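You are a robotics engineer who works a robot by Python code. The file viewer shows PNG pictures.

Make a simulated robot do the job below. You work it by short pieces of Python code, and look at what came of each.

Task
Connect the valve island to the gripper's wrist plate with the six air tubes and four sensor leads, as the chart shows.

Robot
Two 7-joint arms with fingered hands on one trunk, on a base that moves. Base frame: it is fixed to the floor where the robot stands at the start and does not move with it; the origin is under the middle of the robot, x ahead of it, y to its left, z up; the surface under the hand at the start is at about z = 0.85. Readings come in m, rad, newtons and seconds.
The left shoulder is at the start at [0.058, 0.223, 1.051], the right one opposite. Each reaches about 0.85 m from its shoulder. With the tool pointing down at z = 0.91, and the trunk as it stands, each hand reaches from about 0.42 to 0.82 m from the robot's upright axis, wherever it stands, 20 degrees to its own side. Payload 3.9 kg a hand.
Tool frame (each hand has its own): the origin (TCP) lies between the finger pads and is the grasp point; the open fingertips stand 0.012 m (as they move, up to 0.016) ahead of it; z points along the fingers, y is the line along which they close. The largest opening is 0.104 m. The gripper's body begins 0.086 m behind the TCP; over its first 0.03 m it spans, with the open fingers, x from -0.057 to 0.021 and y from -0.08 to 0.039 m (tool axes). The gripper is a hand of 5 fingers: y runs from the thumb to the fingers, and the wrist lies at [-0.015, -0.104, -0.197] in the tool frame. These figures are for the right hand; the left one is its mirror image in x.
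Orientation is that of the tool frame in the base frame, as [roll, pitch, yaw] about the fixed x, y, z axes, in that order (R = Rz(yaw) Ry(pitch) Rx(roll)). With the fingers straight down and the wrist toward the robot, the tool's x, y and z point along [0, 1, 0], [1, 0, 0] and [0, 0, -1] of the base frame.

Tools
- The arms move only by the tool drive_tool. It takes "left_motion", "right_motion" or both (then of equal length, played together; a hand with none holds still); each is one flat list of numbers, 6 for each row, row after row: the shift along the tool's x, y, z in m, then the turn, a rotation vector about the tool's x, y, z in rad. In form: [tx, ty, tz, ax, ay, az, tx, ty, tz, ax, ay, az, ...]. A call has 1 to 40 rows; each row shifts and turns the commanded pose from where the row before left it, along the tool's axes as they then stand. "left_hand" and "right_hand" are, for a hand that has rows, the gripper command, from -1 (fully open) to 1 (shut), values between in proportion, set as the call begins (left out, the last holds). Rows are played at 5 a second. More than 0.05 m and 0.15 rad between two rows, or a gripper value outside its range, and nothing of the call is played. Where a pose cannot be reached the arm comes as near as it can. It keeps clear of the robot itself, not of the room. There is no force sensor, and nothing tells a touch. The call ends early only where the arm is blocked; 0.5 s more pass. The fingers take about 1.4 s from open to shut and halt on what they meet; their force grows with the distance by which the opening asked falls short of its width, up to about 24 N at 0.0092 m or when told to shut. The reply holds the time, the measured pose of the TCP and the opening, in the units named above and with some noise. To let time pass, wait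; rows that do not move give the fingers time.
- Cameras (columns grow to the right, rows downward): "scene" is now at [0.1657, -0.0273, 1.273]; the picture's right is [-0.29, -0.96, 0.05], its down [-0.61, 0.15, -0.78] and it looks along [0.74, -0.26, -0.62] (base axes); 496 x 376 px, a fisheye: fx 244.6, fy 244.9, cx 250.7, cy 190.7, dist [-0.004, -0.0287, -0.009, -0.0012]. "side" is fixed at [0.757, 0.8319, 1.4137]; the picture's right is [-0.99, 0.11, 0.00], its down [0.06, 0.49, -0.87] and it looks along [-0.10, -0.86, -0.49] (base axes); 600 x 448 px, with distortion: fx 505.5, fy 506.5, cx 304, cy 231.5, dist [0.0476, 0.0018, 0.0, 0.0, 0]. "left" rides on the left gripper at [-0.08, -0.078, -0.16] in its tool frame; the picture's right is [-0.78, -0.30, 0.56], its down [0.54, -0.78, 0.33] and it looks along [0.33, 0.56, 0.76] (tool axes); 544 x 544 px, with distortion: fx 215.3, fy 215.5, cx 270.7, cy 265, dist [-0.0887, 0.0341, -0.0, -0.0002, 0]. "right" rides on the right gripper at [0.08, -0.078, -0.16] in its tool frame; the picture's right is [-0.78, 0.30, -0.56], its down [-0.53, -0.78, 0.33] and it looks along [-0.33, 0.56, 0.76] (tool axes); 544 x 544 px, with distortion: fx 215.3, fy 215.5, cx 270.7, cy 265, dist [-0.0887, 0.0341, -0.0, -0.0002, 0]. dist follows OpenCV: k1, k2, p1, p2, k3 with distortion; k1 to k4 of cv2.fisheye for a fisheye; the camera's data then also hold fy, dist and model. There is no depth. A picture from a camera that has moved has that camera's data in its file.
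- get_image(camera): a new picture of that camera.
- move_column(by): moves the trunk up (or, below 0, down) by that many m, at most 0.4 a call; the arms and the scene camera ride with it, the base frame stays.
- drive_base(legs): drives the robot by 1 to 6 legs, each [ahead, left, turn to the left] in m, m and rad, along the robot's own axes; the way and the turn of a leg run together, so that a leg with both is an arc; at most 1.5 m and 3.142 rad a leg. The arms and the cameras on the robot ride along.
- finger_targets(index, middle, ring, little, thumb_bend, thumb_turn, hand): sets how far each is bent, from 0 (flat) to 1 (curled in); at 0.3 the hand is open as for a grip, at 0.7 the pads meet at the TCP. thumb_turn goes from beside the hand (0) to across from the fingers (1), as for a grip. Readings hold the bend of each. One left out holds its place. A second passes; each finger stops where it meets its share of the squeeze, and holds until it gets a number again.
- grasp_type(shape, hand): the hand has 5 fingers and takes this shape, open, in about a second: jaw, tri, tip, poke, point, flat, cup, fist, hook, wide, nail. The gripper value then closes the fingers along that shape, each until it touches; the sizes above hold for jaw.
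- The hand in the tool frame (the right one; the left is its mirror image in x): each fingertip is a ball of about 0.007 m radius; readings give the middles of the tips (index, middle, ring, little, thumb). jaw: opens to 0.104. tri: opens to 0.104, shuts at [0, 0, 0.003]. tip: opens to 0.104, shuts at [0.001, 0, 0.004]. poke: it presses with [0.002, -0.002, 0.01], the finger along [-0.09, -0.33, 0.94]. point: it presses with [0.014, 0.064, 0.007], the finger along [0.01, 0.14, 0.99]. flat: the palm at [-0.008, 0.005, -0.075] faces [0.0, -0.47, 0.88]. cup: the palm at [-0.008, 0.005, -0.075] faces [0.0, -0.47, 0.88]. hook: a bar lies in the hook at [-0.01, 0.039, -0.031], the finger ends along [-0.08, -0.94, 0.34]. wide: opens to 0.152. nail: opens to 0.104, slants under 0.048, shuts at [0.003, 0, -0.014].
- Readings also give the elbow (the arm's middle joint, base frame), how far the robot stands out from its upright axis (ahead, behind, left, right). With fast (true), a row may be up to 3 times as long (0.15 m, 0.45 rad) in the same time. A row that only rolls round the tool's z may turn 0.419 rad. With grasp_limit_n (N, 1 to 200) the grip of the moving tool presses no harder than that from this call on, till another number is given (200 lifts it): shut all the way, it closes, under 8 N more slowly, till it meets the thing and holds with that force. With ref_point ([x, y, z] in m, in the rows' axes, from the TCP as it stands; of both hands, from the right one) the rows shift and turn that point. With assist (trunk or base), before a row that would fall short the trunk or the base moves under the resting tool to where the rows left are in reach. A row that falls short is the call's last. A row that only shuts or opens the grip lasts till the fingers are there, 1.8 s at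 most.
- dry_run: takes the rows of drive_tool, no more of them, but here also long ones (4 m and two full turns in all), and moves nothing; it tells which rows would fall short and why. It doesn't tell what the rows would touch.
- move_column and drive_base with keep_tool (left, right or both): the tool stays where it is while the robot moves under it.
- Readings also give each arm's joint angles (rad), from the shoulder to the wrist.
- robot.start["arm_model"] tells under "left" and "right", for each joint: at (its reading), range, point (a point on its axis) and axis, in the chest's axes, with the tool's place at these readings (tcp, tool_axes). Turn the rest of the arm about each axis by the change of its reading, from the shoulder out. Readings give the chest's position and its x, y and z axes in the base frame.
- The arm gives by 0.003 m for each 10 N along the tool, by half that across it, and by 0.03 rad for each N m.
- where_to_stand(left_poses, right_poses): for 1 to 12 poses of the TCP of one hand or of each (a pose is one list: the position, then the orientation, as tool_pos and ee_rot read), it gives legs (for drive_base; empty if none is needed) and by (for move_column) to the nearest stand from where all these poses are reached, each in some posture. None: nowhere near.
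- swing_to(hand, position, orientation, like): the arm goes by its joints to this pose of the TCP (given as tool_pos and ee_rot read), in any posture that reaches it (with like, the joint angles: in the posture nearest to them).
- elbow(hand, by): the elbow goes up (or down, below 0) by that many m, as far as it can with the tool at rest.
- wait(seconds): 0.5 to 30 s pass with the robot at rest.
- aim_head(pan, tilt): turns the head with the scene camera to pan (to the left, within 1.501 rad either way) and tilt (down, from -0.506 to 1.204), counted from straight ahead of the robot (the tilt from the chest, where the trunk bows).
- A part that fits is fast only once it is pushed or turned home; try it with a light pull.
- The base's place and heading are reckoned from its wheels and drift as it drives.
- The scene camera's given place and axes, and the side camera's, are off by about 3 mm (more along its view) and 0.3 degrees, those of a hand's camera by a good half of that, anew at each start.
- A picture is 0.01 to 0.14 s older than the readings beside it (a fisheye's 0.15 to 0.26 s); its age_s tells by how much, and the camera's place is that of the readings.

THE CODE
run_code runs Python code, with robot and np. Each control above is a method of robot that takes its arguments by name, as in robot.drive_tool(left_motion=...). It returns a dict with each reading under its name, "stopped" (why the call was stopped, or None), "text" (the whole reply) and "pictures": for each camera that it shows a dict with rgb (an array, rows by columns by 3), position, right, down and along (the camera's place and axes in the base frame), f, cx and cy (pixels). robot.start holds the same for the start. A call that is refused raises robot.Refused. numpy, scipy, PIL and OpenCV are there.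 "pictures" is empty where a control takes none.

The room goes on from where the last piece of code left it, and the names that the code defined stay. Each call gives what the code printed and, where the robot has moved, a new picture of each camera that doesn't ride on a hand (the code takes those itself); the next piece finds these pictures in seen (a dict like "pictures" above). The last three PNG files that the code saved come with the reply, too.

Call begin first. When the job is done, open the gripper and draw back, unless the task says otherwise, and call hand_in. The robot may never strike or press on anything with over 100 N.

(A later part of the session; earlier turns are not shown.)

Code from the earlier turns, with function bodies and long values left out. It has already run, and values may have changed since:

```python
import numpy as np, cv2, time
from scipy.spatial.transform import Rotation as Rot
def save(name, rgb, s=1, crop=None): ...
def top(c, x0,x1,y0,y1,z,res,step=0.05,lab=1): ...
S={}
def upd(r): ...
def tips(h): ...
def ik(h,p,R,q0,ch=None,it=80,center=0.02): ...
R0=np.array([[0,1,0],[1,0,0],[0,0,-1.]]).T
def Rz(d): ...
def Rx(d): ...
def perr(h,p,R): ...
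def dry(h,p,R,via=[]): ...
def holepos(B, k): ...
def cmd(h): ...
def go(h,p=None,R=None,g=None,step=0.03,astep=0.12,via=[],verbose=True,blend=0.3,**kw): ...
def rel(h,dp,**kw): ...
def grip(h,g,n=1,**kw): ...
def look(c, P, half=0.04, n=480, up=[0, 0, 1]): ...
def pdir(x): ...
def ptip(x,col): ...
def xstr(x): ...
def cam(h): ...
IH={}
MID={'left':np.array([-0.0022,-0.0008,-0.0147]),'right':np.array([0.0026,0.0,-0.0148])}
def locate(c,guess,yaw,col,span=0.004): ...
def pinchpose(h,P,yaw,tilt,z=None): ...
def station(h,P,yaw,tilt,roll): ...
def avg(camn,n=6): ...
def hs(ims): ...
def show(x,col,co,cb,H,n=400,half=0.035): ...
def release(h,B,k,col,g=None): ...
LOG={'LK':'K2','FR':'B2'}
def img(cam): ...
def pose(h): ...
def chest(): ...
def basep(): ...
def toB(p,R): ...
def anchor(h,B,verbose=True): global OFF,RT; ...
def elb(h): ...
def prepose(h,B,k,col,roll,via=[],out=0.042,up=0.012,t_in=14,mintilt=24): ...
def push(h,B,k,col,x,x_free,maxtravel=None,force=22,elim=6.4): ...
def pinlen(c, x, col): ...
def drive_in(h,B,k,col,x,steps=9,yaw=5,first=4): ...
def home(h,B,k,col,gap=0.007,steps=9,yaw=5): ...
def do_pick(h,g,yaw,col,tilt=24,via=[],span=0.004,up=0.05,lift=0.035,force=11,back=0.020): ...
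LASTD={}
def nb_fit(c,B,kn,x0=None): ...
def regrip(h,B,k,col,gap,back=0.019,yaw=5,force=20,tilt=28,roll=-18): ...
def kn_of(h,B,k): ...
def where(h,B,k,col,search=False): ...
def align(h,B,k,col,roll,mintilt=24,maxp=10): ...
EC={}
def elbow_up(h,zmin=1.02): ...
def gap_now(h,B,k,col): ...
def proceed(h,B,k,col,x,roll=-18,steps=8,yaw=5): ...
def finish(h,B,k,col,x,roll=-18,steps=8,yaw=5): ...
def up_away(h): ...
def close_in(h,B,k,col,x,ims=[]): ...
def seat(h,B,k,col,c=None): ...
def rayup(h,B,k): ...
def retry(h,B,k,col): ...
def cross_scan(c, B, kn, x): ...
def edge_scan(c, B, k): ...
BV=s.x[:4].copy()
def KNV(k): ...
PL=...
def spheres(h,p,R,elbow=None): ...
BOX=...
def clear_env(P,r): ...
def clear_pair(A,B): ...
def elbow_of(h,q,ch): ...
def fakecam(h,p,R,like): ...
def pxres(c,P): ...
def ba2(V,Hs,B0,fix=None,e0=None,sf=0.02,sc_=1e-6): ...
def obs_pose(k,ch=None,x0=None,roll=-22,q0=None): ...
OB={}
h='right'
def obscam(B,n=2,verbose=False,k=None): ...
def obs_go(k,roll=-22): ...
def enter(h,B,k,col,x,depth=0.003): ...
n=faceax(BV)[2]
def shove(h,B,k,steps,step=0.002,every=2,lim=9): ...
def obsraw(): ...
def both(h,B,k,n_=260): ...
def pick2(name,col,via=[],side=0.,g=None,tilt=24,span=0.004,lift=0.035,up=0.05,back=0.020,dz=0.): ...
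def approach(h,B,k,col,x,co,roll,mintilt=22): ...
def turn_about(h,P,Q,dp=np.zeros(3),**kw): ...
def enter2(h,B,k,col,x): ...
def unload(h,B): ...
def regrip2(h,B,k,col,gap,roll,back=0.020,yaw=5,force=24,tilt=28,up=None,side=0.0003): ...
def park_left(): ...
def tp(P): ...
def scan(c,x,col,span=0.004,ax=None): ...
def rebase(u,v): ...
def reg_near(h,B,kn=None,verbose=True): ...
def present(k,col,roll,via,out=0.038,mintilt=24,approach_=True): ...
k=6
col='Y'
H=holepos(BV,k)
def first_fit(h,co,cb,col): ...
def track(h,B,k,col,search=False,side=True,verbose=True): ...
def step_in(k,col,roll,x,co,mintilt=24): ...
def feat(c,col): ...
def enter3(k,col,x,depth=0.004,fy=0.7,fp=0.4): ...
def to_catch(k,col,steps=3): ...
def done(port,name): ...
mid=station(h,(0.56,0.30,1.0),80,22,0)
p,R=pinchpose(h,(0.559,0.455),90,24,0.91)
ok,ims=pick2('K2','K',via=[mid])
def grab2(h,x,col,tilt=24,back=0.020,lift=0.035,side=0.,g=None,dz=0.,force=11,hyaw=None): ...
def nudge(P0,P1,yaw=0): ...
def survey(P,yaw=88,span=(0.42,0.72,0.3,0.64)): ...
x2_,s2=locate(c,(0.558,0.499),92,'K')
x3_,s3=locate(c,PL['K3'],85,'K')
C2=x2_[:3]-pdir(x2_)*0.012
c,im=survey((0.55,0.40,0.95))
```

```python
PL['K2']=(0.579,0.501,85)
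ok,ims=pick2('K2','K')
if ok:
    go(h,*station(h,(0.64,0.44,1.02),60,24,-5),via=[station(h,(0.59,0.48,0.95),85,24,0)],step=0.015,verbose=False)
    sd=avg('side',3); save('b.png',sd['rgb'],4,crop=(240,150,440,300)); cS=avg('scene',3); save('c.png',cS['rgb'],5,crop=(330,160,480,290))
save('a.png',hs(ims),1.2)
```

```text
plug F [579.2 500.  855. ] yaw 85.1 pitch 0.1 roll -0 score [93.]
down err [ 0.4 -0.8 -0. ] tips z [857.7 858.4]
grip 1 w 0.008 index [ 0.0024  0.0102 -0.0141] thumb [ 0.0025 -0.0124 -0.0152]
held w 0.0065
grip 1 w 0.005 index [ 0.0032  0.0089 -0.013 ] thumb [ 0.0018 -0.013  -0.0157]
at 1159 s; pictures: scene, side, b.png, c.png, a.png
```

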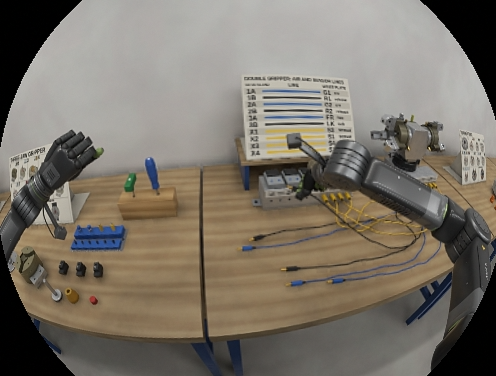

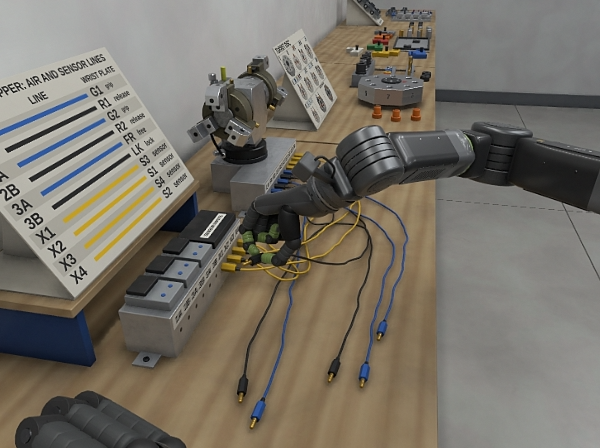

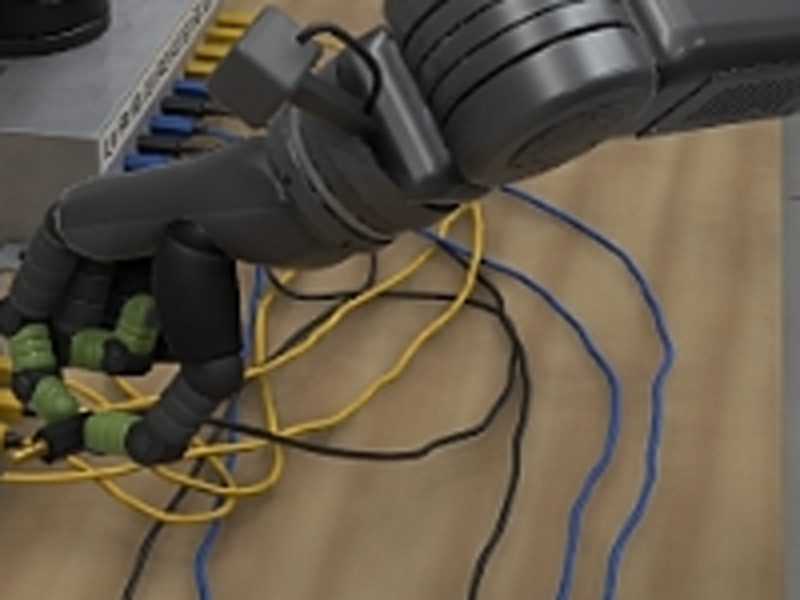

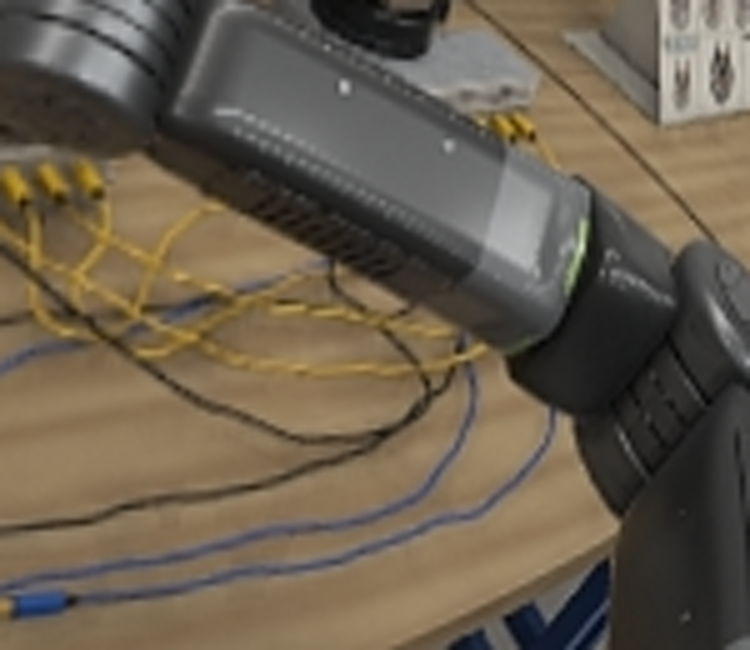

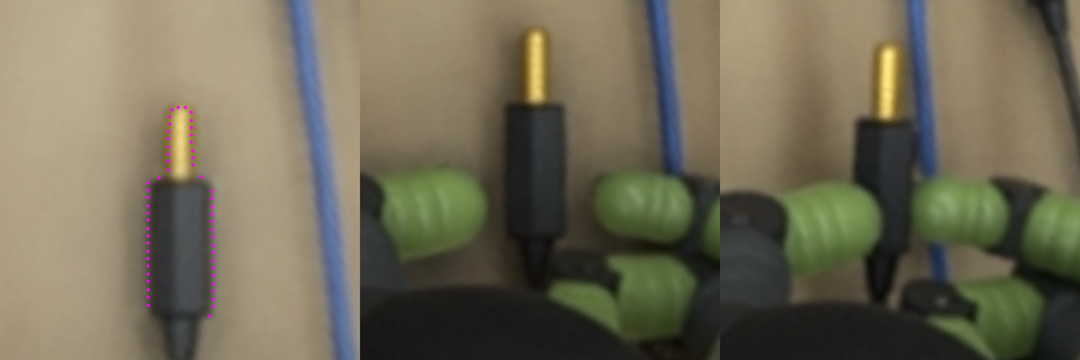

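```python
go(h,*station(h,(0.64,0.505,1.05),75,24,0),step=0.012,verbose=False); print(S['right_grip_width'])
sd=avg('side',3); save('b.png',sd['rgb'],4,crop=(240,150,440,300)); cS=avg('scene',3); save('c.png',cS['rgb'],5,crop=(330,160,480,290))
```

```text
0.0058
at 1160 s; pictures: scene, side, b.png, c.png
```

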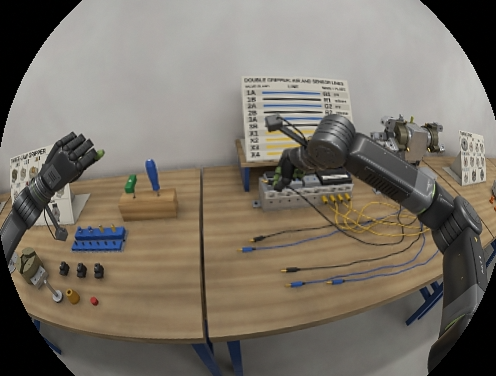

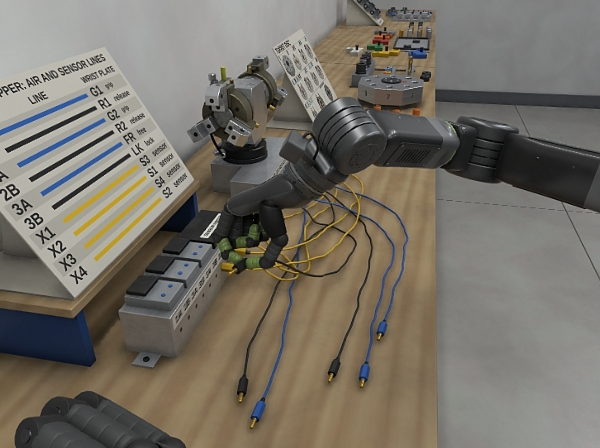

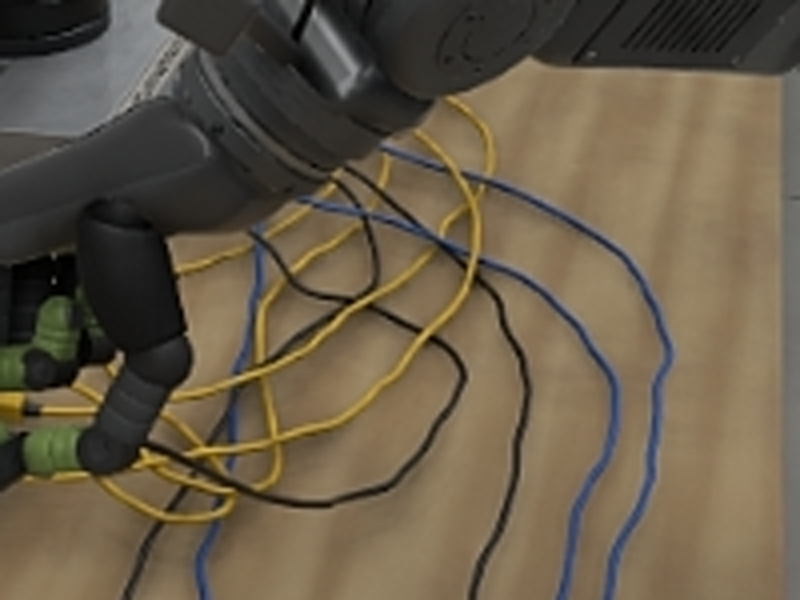

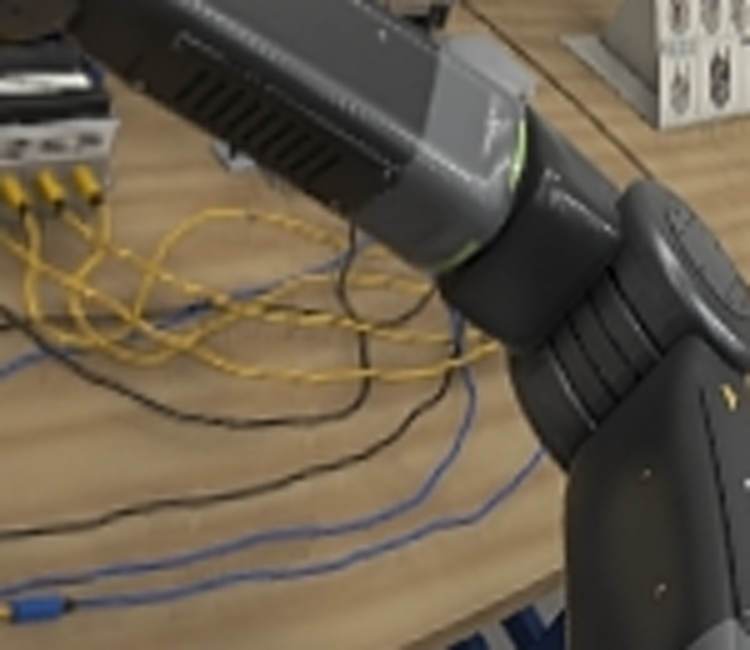

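```python
def present(k,col,roll,via,out=0.038,mintilt=25):
    h='right'; H=holepos(BV,k); EC.pop(h,None); LASTD.pop(h,None)
    prepose(h,BV,k,col,roll,via=via,out=out,mintilt=23); elbow_up(h)
    obs_go(k,roll)
    x,co,cb,sc=track(h,BV,k,col,True); ims=show(x,col,co,cb,H,360,0.035); e=ptip(x,col)-H
    if sc.min()<22 or np.abs(e[1])>0.012 or not -0.004<e[2]<0.022: print('stopped before approach'); return x,co,ims
    x,co,i2=step_in(k,col,roll,x,co,mintilt); return x,co,ims+i2
k=5; col='K'; H=holepos(BV,k); roll=-22
x,co,ims=present(k,col,roll,[station(h,(0.59,0.38,0.99),50,24,-5),station(h,(0.60,0.28,0.96),15,24,-12),station(h,(0.66,0.305,0.935),0,24,-20)])
save('a.png',hs(ims),1.1)
```

```text
q [1.353, 0.487, -1.457, 1.248, 0.295, -1.866, 2.272] elbow [0.369 0.292 1.044]
obs 5 [ 32.5   8.   15.9 -28.5  96.6  61.9] {'ce': np.float64(0.035), 'cp': np.float64(0.045), 'res': np.float64(1.6), 'uv': array([475., 114.]), 'reach': np.float64(0.617), 'pen': np.float64(0.0)} q [ 1.32 -0.   -1.18  0.56  0.2   0.74 -0.27] e 0.000 m 0.40 elbow [0.4  0.86 1.03]
left [0.7867 0.5427 1.0602] [0.393 0.857 1.033] [1.309, 0.01, -1.154, 0.593, 0.171, 0.724, -0.264]
reg left H 2345 L 0123456789 d [-0.4  0.5  1.5  0.1  1.5 -1.5] rms 0.08
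 tip-hole [-36.2  -3.3   8.4] yaw -1.1 pitch 5.4 F [19.5 -2.1 -3.3] tilt 18.6 side 3.7 sc [83. 74.] reg 13
 tip-hole [-28.1   0.7   6.8] yaw 2.8 pitch 7.5 F [19.7 -2.  -3.2] tilt 16.5 side 2.9 sc [79. 53.] reg 13 du -0.3 rms 0.16
 tip-hole [-16.3  -0.6   0.1] yaw 0.8 pitch 5.7 F [19.6 -1.9 -3. ] tilt 18.9 side 4.1 sc [77. 71.] reg 14 du -0.3 rms 0.17
 tip-hole [-8.5  0.3  0.4] yaw 1.1 pitch 5.6 F [19.7 -2.  -3.1] tilt 18.9 side 3.8 sc [78. 66.] reg 13 du -0.5 rms 0.23
 tip-hole [-3.   0.7 -0.1] yaw 1.5 pitch 5.9 F [19.7 -2.  -3.1] tilt 18.5 side 3.6 sc [75. 72.] reg 13 du -0.0 rms 0.26
at 1174 s; pictures: scene, side, a.png
```

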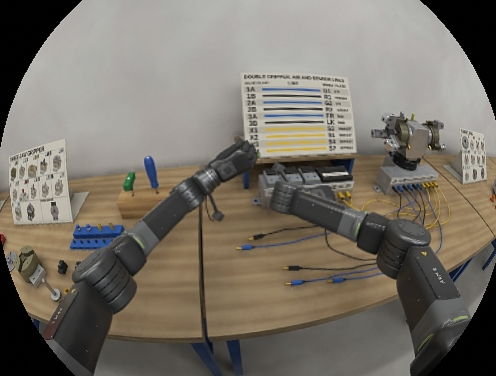

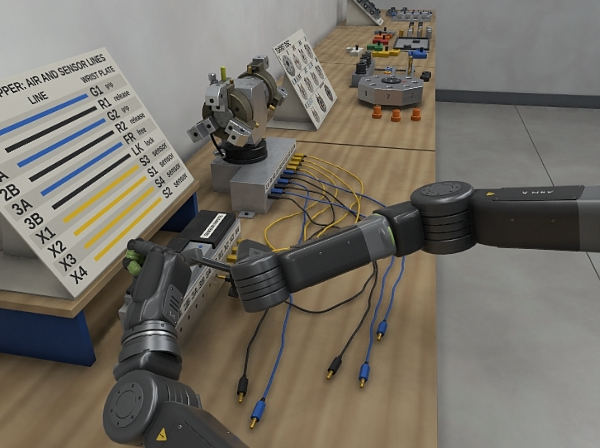

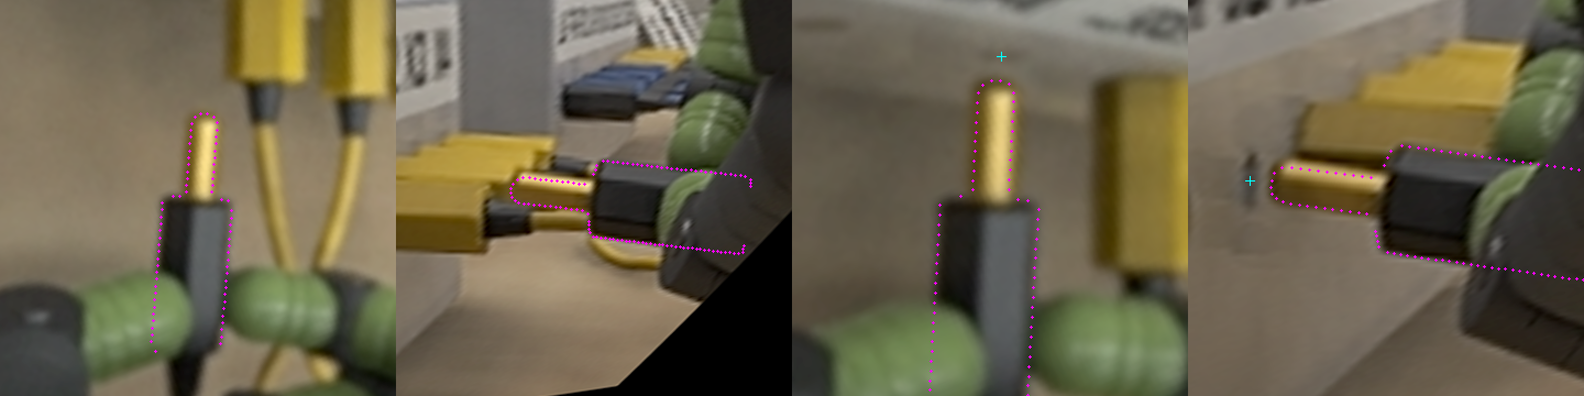

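```python
x2,ims=enter3(k,col,x,depth=0.005,fp=0.5)
save('a.png',hs(ims),1.6)
```

```text
tip-hole [-3.6 -0.3 -0.2] yaw 0.8 pitch 2.9 F [19.5 -1.9 -3. ] tilt 18.6 side 3.7 sc [76. 71.] reg 0 du -0.7 rms 0.31
 tip-hole [ 3.1 -1.8 -0.5] yaw -1.8 pitch 1.3 F [18.5 -1.8 -2.7] tilt 21.0 side 5.5 sc [65. 52.] reg 0 du -1.0 rms 0.51
entered, err [ 0.2 -0.2  1.2]
at 1176 s; pictures: scene, side, a.png
```

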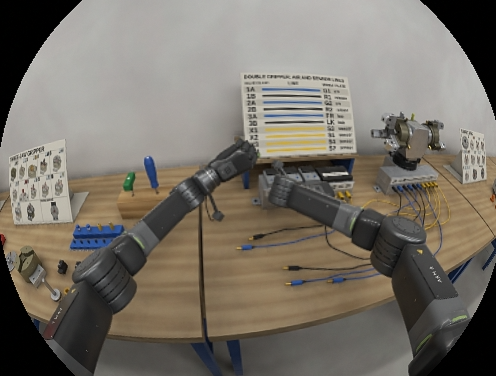

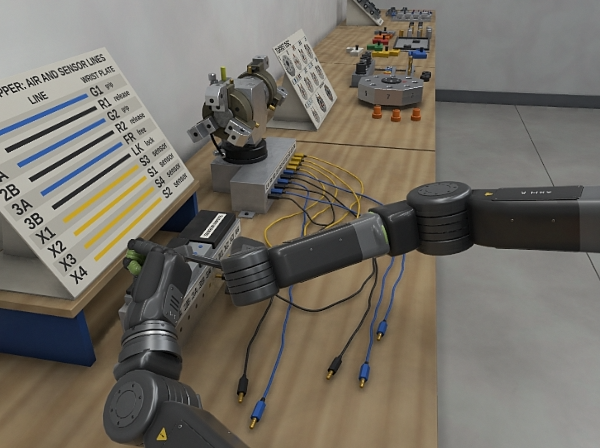

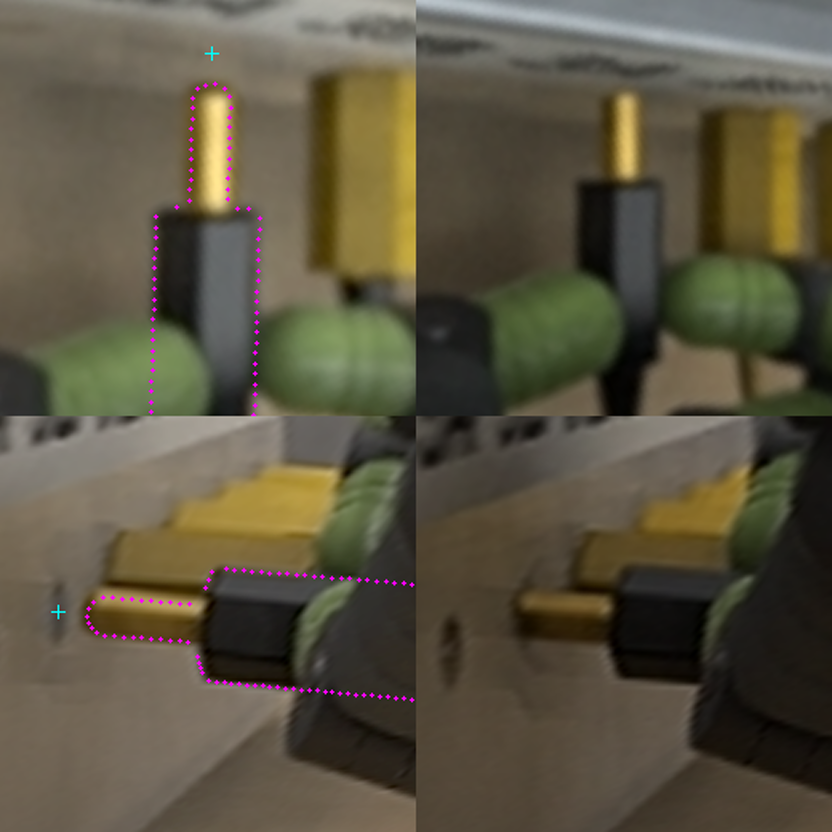

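```python
grip(h,1,n=2,grasp_limit_n=18); ims=shove(h,BV,k,4,every=2,lim=5)
save('a.png',hs(ims),1.6)
```

```text
grip 1 w 0.0057 index [ 0.0044  0.0097 -0.0128] thumb [ 0.0018 -0.013  -0.0157]
lag,thumb offset [(1.0, -1.7), (1.8, -2.9), (0.5, -2.9), (1.5, -4.1)]
at 1179 s; pictures: scene, side, a.png
```

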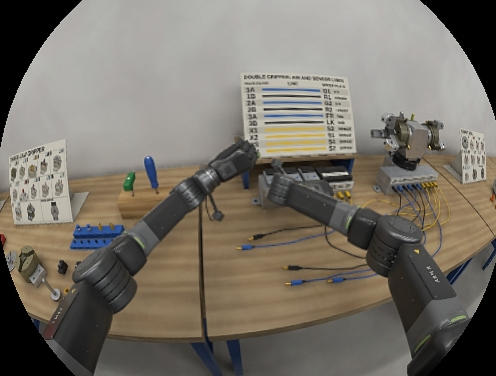

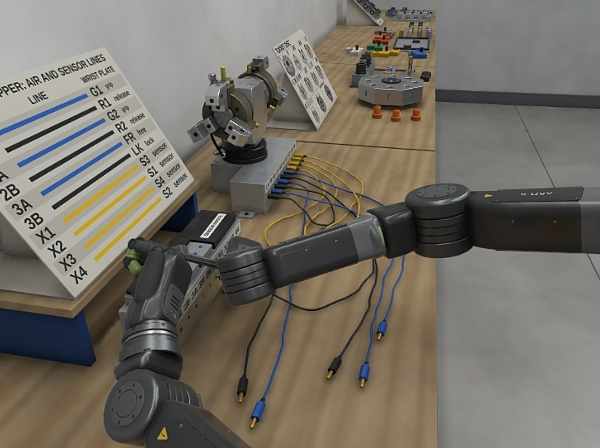

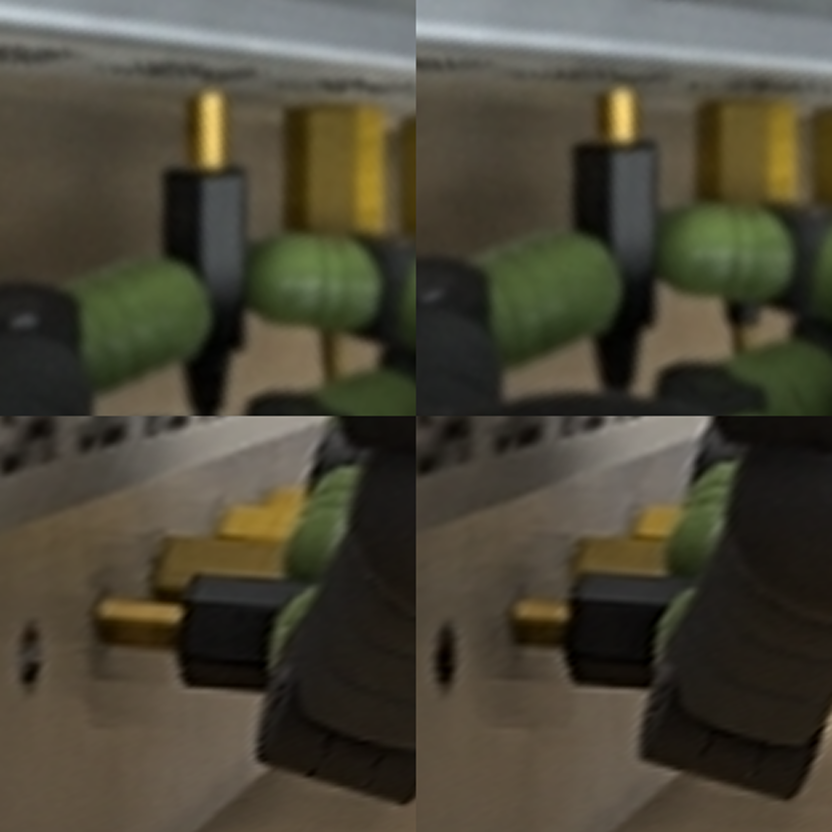

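```python
unload(h,BV); pc,Rc=cmd(h); print('mid-hole',np.round((pc+Rc@MID[h]-H)*1000,1))
ims=regrip2(h,BV,k,col,0.007,roll,side=0.0028,up=0.0045,back=0.020,force=22); pc,Rc=cmd(h); print('mid-hole',np.round((pc+Rc@MID[h]-H)*1000,1))
ims+=shove(h,BV,k,8,every=2,lim=7)
save('a.png',hs(ims),1.2)
```

```text
mid-hole [-23.2  -1.    4.5]
grip 0.6 w 0.022 index [ 0.0025  0.0181 -0.0139] thumb [ 0.0017 -0.0183 -0.0149]
grip 1 w 0.0034 index [ 0.0032  0.0079 -0.0124] thumb [ 0.0015 -0.015  -0.0134]
mid-hole [-27.   -1.1   5.2]
lag,thumb offset [(1.2, -1.7), (1.8, -0.7), (3.8, -2.5), (3.4, -4.1), (3.5, -3.0), (4.2, -3.8), (2.6, -4.1), (4.9, -4.1)]
at 1189 s; pictures: scene, side, a.png
```

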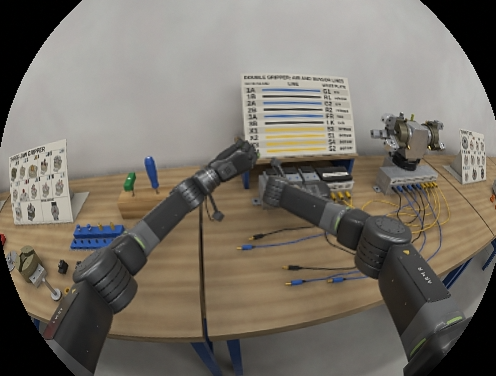

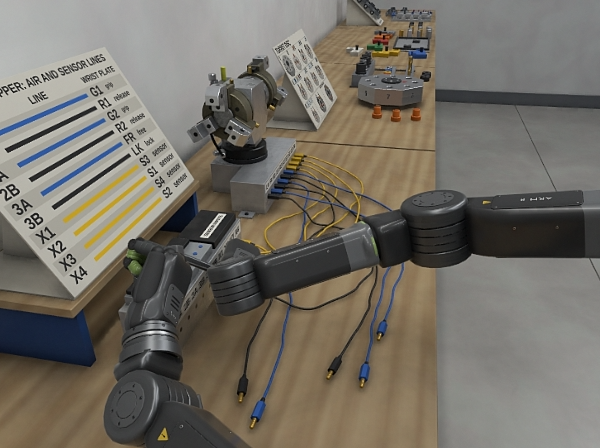

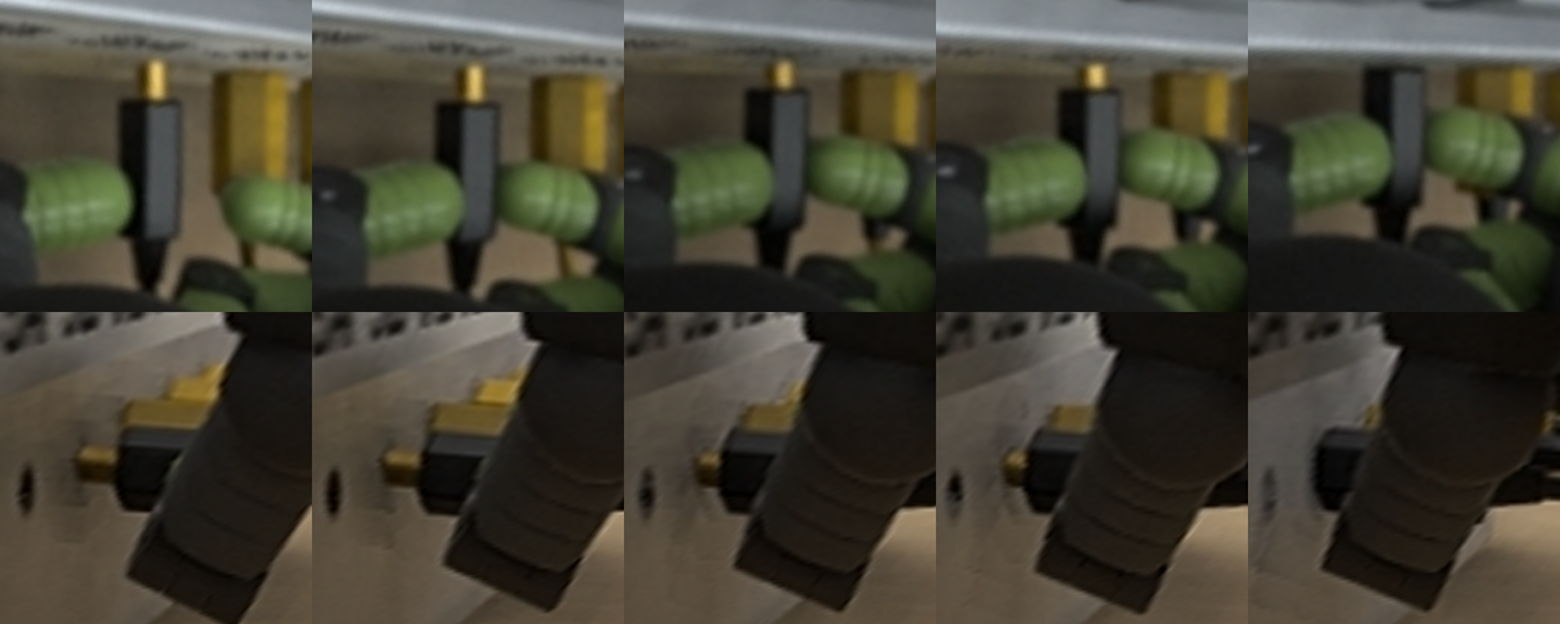

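```python
ims=done('3B','K2'); save('a.png',hs(ims))
go(h,*station(h,(0.63,0.33,1.0),45,24,0),verbose=False)
rebase(-0.06,0.71); elbow_up(h); c=anchor(h,BV)
go(h,*station(h,(0.49,0.41,0.95),88,24,0),g=0.5,verbose=False)
c=cam(h); x2_,s2=locate(c,PL['B2'],90,'B'); x3_,s3=locate(c,PL['K3'],85,'K'); print(xstr(x2_),s2,xstr(x3_),s3)
save('b.png',top(c,0.40,0.72,0.3,0.64,0.856,0.0005,0.05,1))
```

```text
grip 1 w 0.0035 index [ 0.0041  0.0085 -0.0125] thumb [ 0.0014 -0.0144 -0.014 ]
grip 0.56 w 0.024 index [ 0.0018  0.0186 -0.0139] thumb [ 0.0024 -0.0201 -0.0151]
seat 5 gap mm 0.0 score 7 reg 13
left parked [0.612  0.8882 1.2008] [0.21  1.172 1.094]
base [-0.0604  0.712   0.007 ] None
reg right H 01234 L 0123456789 d [ 0.4  0.8  1.9 -2.1  3.4  0.7] rms 0.06
reg right H 01234 L 0123456789 d [ 0.4  0.3  1.4 -1.7  1.4  0.5] rms 0.06
OFF [ 0.6 -0.4  0. ] base [-0.0612  0.7115  0.0082]
reg right H 01234 L 0123456789 d [-0.   0.3  1.  -1.4  0.1  0.4] rms 0.06
F [472.9 489.2 855. ] yaw 87.8 pitch 0.1 roll 7 [79.6369] F [520.7 484.5 855. ] yaw 77.8 pitch 0.1 roll 1 [69.905]
at 1206 s; pictures: scene, side, a.png, b.png
```

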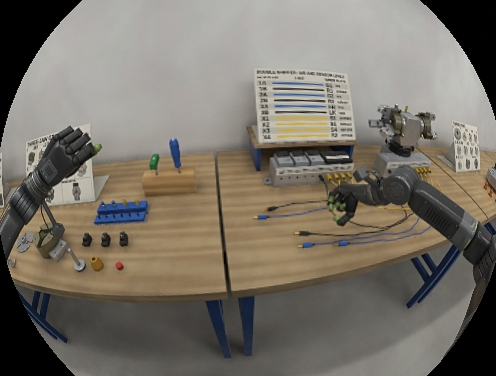

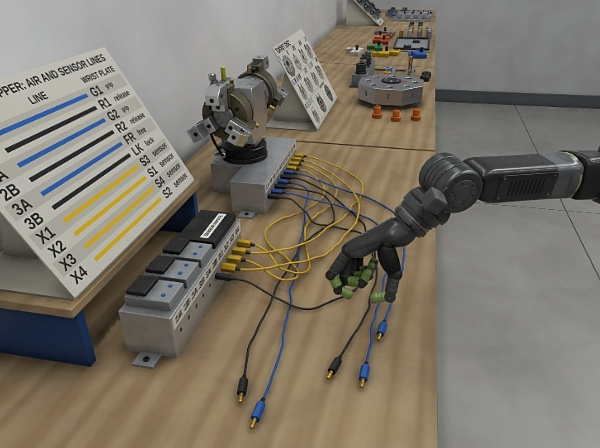

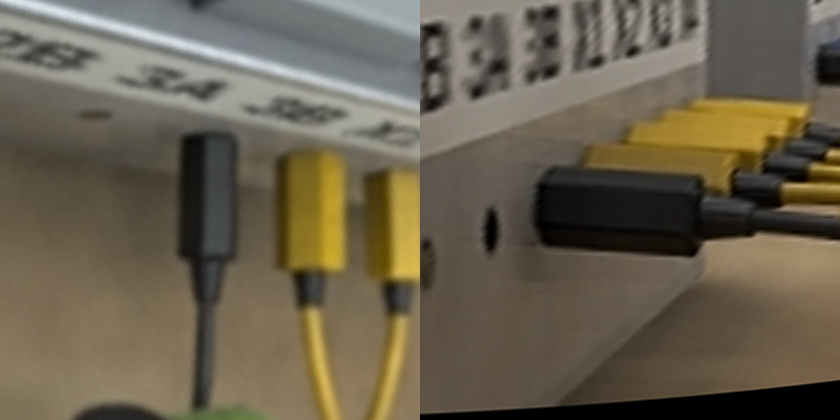

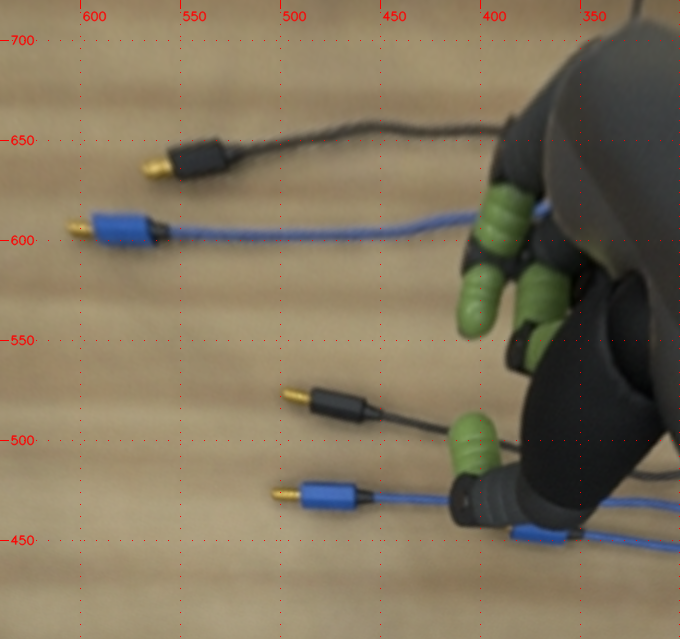

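```python
C3=x3_[:3]-pdir(x3_)*0.014
nudge((C3[0]-0.019,C3[1]),(C3[0]+0.018,C3[1]))
c,im=survey((0.49,0.41,0.95)); save('b.png',im)
PL['B2']=(x2_[0],x2_[1],88)
ok,ims=pick2('B2','B')
if ok:
    go(h,*station(h,(0.50,0.43,1.0),60,24,-5),via=[station(h,(0.48,0.46,0.95),85,24,0)],step=0.015,verbose=False)
    rebase(0.05,0.70); elbow_up(h); c=anchor(h,BV); print(S['right_grip_width'],pose(h)[0])
save('a.png',hs(ims),1.2)
```

```text
right at [0.4364 0.4578 0.8638] err [0.7 0.4 0.4] [ 0.  -0.1 -0.1] w 0.096
right at [0.473  0.4582 0.8646] err [0.2 0.8 1.2] [ 0.  -0.1 -0.1] w 0.096
grip 0.5 w 0.0259 index [ 0.0019  0.0193 -0.0142] thumb [ 0.0026 -0.0211 -0.0143]
plug F [473.  488.7 855. ] yaw 88.2 pitch 0.1 roll 2 score [89.]
down err [-1.4 -0.5  1.1] tips z [858. 859.]
grip 1 w 0.0096 index [ 0.0046  0.0081 -0.015 ] thumb [ 0.0024 -0.0138 -0.0149]
held w 0.0077
grip 1 w 0.006 index [ 0.0034  0.0084 -0.013 ] thumb [ 0.0031 -0.0132 -0.0152]
base [ 0.0496  0.6983 -0.0058] None
reg right H 01234 L 0123456 d [-0.7  2.  -0.8 -2.5 -3.2 -5.4] rms 0.07
reg right H 01234 L 0123456 d [-0.4  0.7 -0.4 -2.6 -1.5 -0.1] rms 0.07
OFF [-1.8  3.9  0. ] base [ 0.051   0.7023 -0.0112]
reg right H 01234 L 0123456 d [-0.2  0.3 -0.1 -1.7 -0.6  0.6] rms 0.07
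0.0057 [0.6128 0.4173 0.9848]
at 1230 s; pictures: scene, side, b.png, a.png
```

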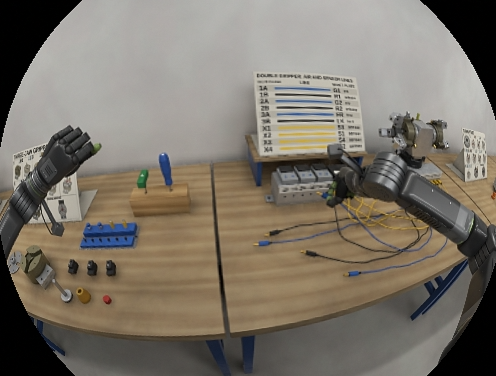

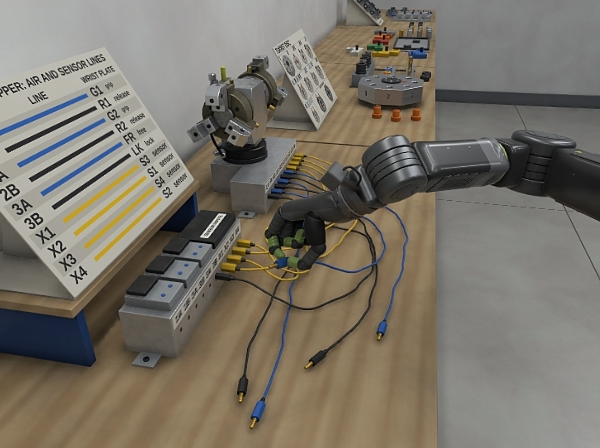

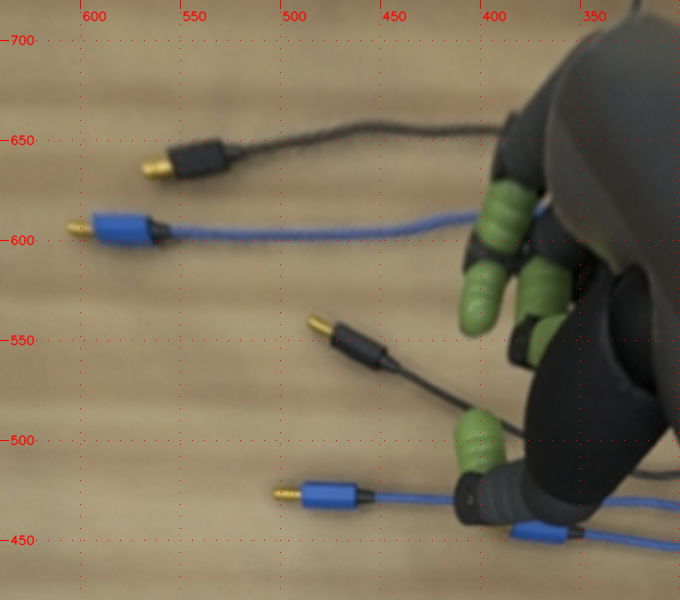

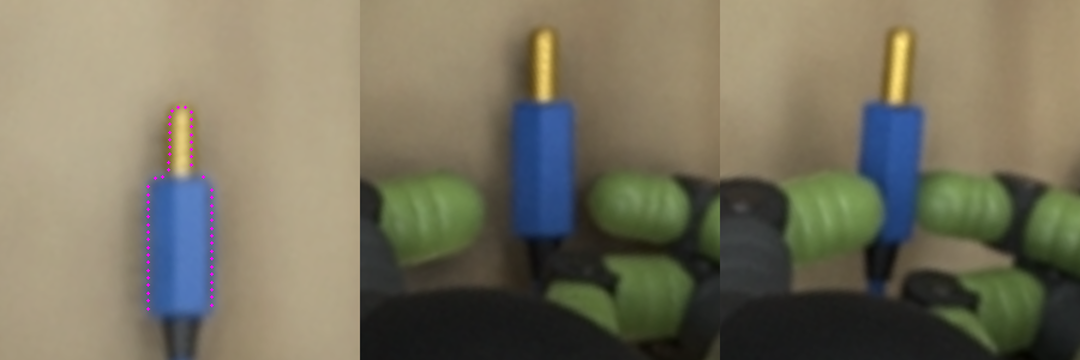

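```python
from scipy.spatial.transform import Slerp
def path_clear(hh,way):
    p0,Ra=cmd(hh); mn=np.full(len(BOX),9.); q=np.array(S[hh+'_joint angles']); ch=chest()
    for p1,Rb in way:
        sl=Slerp([0,1],Rot.from_matrix([Ra,Rb]))
        for t in np.linspace(0,1,6):
            p=p0+(np.array(p1)-p0)*t; R=sl(t).as_matrix(); q,e,m=ik(hh,p,R,q,ch,it=25,center=0); mn=np.minimum(mn,clear_env(*spheres(hh,p,R,elbow_of(hh,q,ch))))
        p0,Ra=np.array(p1),Rb
    return mn
def obs_go(k,roll=-22):
    po,Ro,xo=obs_pose(k,x0=OB.get('x'),roll=roll); OB['x']=xo; OB['k']=k; OB.pop('ref',None); OB.pop('ks',None)
    way=[(po+[-0.04,0.05,0.05],Ro),(po,Ro)]; mn=path_clear('left',way); print('clear',np.round(mn,3))
    if mn.min()<0.02: raise RuntimeError('left path not clear')
    go('left',po,Ro,via=way[:1],verbose=False); print('left',pose('left')[0],elb('left'),S['left_joint angles'])
k=4; col='B'; H=holepos(BV,k); roll=-20
x,co,ims=present(k,col,roll,[station(h,(0.60,0.36,0.985),40,24,-5),station(h,(0.61,0.31,0.96),15,24,-12),station(h,(0.66,0.335,0.935),0,24,-18)])
save('a.png',hs(ims),1.1)
```

```text
q [1.344, 0.531, -1.41, 1.267, 0.297, -1.836, 2.246] elbow [0.358 0.328 1.047]
obs 4 [ 32.3   8.   15.9 -28.8  96.1  61.6] {'ce': np.float64(0.035), 'cp': np.float64(0.045), 'res': np.float64(1.58), 'uv': array([474., 117.]), 'reach': np.float64(0.622), 'pen': np.float64(0.0)} q [ 1.34 -0.07 -1.18  0.48  0.2   0.75 -0.27] e 0.000 m 0.33 elbow [0.4  0.88 1.04]
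clear [0.035 0.101 0.078 0.077 0.057 0.084]
left [0.7866 0.5694 1.0577] [0.396 0.891 1.03 ] [1.318, -0.038, -1.133, 0.559, 0.148, 0.703, -0.262]
reg left H 1234 L 0123456789 d [-2.4 -0.6  1.5  2.5  1.1  3.7] rms 0.08
 tip-hole [-37.9  -3.5  12.2] yaw -0.1 pitch 6.8 F [20.8 -2.7 -4. ] tilt 16.8 side 2.7 sc [85. 55.] reg 14
 tip-hole [-27.   -0.4   7.5] yaw 1.5 pitch 9.3 F [21.1 -2.  -4.1] tilt 15.7 side 4.3 sc [85. 91.] reg 14 du -0.1 rms 0.09
 tip-hole [-17.1   0.7   0.9] yaw 1.3 pitch 8.3 F [21.  -2.1 -4. ] tilt 16.6 side 4.1 sc [84. 61.] reg 15 du -0.2 rms 0.10
 tip-hole [-9.1  0.1 -0. ] yaw 1.0 pitch 8.5 F [21.3 -2.3 -4.6] tilt 16.5 side 4.3 sc [77. 51.] reg 0 du 0.1 rms 0.19
 tip-hole [-4.1 -0.2 -0.2] yaw 1.2 pitch 8.3 F [21.  -2.2 -4.1] tilt 16.7 side 4.1 sc [80. 51.] reg 14 du 0.2 rms 0.21
at 1243 s; pictures: scene, side, a.png
```

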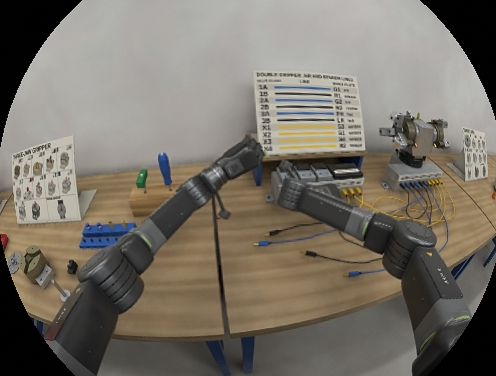

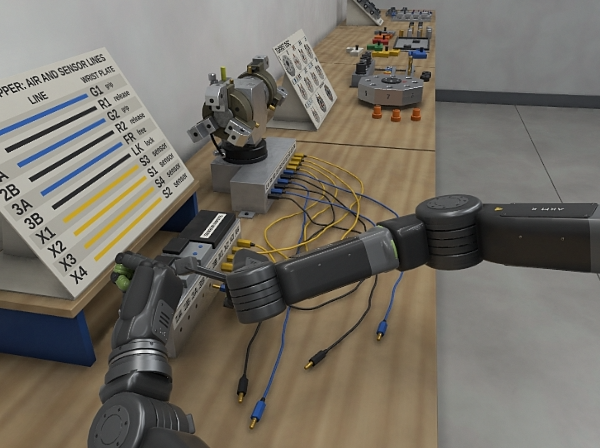

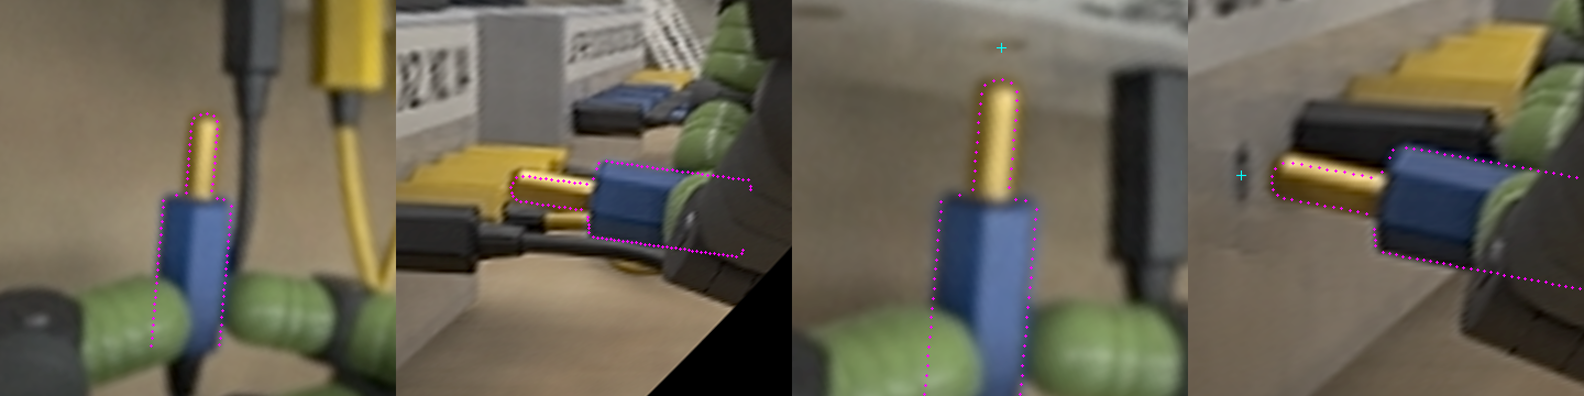

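```python
def enter_and_catch(k,col,x,fp=0.6):
    H=holepos(BV,k); x2,ims=enter3(k,col,x,depth=0.005,fp=fp); d=(ptip(x2,col)-H)@n
    if d<0.0015: print('not in'); return False,ims
    grip(h,1,n=2,grasp_limit_n=18); ims+=shove(h,BV,k,4,every=2,lim=4.5); return True,ims
ok,ims=enter_and_catch(k,col,x)
save('a.png',hs(ims),1.4)
```

```text
tip-hole [-3.7 -0.3  0.8] yaw 0.4 pitch 3.5 F [21.1 -2.3 -4.4] tilt 16.6 side 4.3 sc [74. 45.] reg 0 du 0.4 rms 0.27
 tip-hole [-3.7 -0.2 -0.6] yaw 0.3 pitch 3.8 F [21.1 -2.1 -4.1] tilt 16.3 side 4.6 sc [75. 51.] reg 0 du -0.2 rms 0.27
 tip-hole [-2.3  0.4  0.2] yaw 0.9 pitch 4.0 F [21.1 -2.4 -4.5] tilt 16.0 side 4.0 sc [74. 48.] reg 0 du 0.2 rms 0.31
 tip-hole [ 3.4 -0.6  0.6] yaw 0.4 pitch 4.8 F [20.  -2.1 -4.4] tilt 15.4 side 4.7 sc [61. 25.] reg 0 du 0.2 rms 0.55
entered, err [-0.7 -0.6  1.8]
grip 1 w 0.0053 index [ 0.0044  0.009  -0.0127] thumb [ 0.0025 -0.0132 -0.015 ]
lag,thumb offset [(3.0, -2.7), (2.2, -2.7), (3.7, -2.7), (3.2, -3.2)]
at 1251 s; pictures: scene, side, a.png
```

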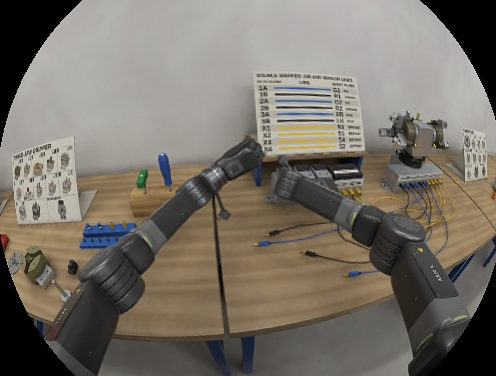

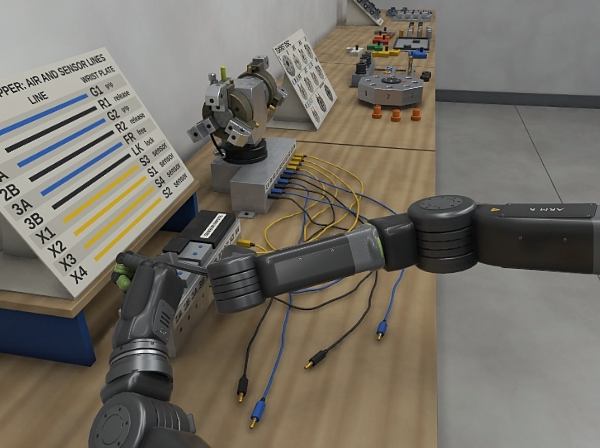

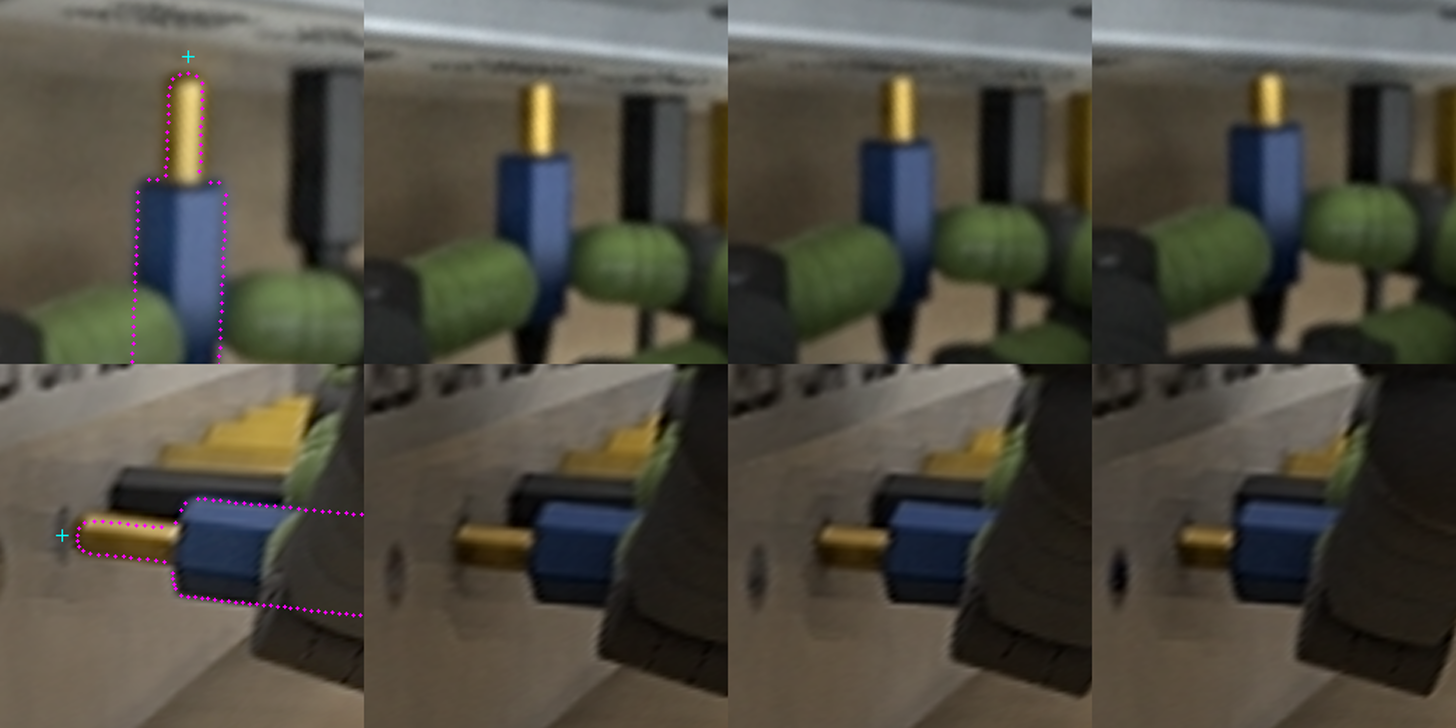

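```python
def push_home(k,col,roll,gap=0.0075,steps=9,side=0.0028,up=0.0045):
    H=holepos(BV,k); unload(h,BV); pc,Rc=cmd(h); print('mid-hole',np.round((pc+Rc@MID[h]-H)*1000,1))
    ims=regrip2(h,BV,k,col,gap,roll,side=side,up=up,back=0.020,force=22); pc,Rc=cmd(h); print('mid-hole',np.round((pc+Rc@MID[h]-H)*1000,1))
    return ims+shove(h,BV,k,steps,every=2,lim=7)
ims=push_home(k,col,roll)
save('a.png',hs(ims),1.0)
```

```text
mid-hole [-23.6  -0.1   1.2]
grip 0.6 w 0.0206 index [ 0.0025  0.0177 -0.013 ] thumb [ 0.0017 -0.0194 -0.0158]
grip 1 w 0.0031 index [ 0.0036  0.0073 -0.0129] thumb [ 0.002  -0.0151 -0.0134]
mid-hole [-27.5  -1.3   5.2]
lag,thumb offset [(0.7, -3.3), (2.5, -3.3), (5.0, -3.7), (6.7, -4.7), (6.1, -3.9), (4.0, -3.5), (3.2, 1.2), (4.0, 1.1), (4.4, 1.1)]
at 1262 s; pictures: scene, side, a.png
```

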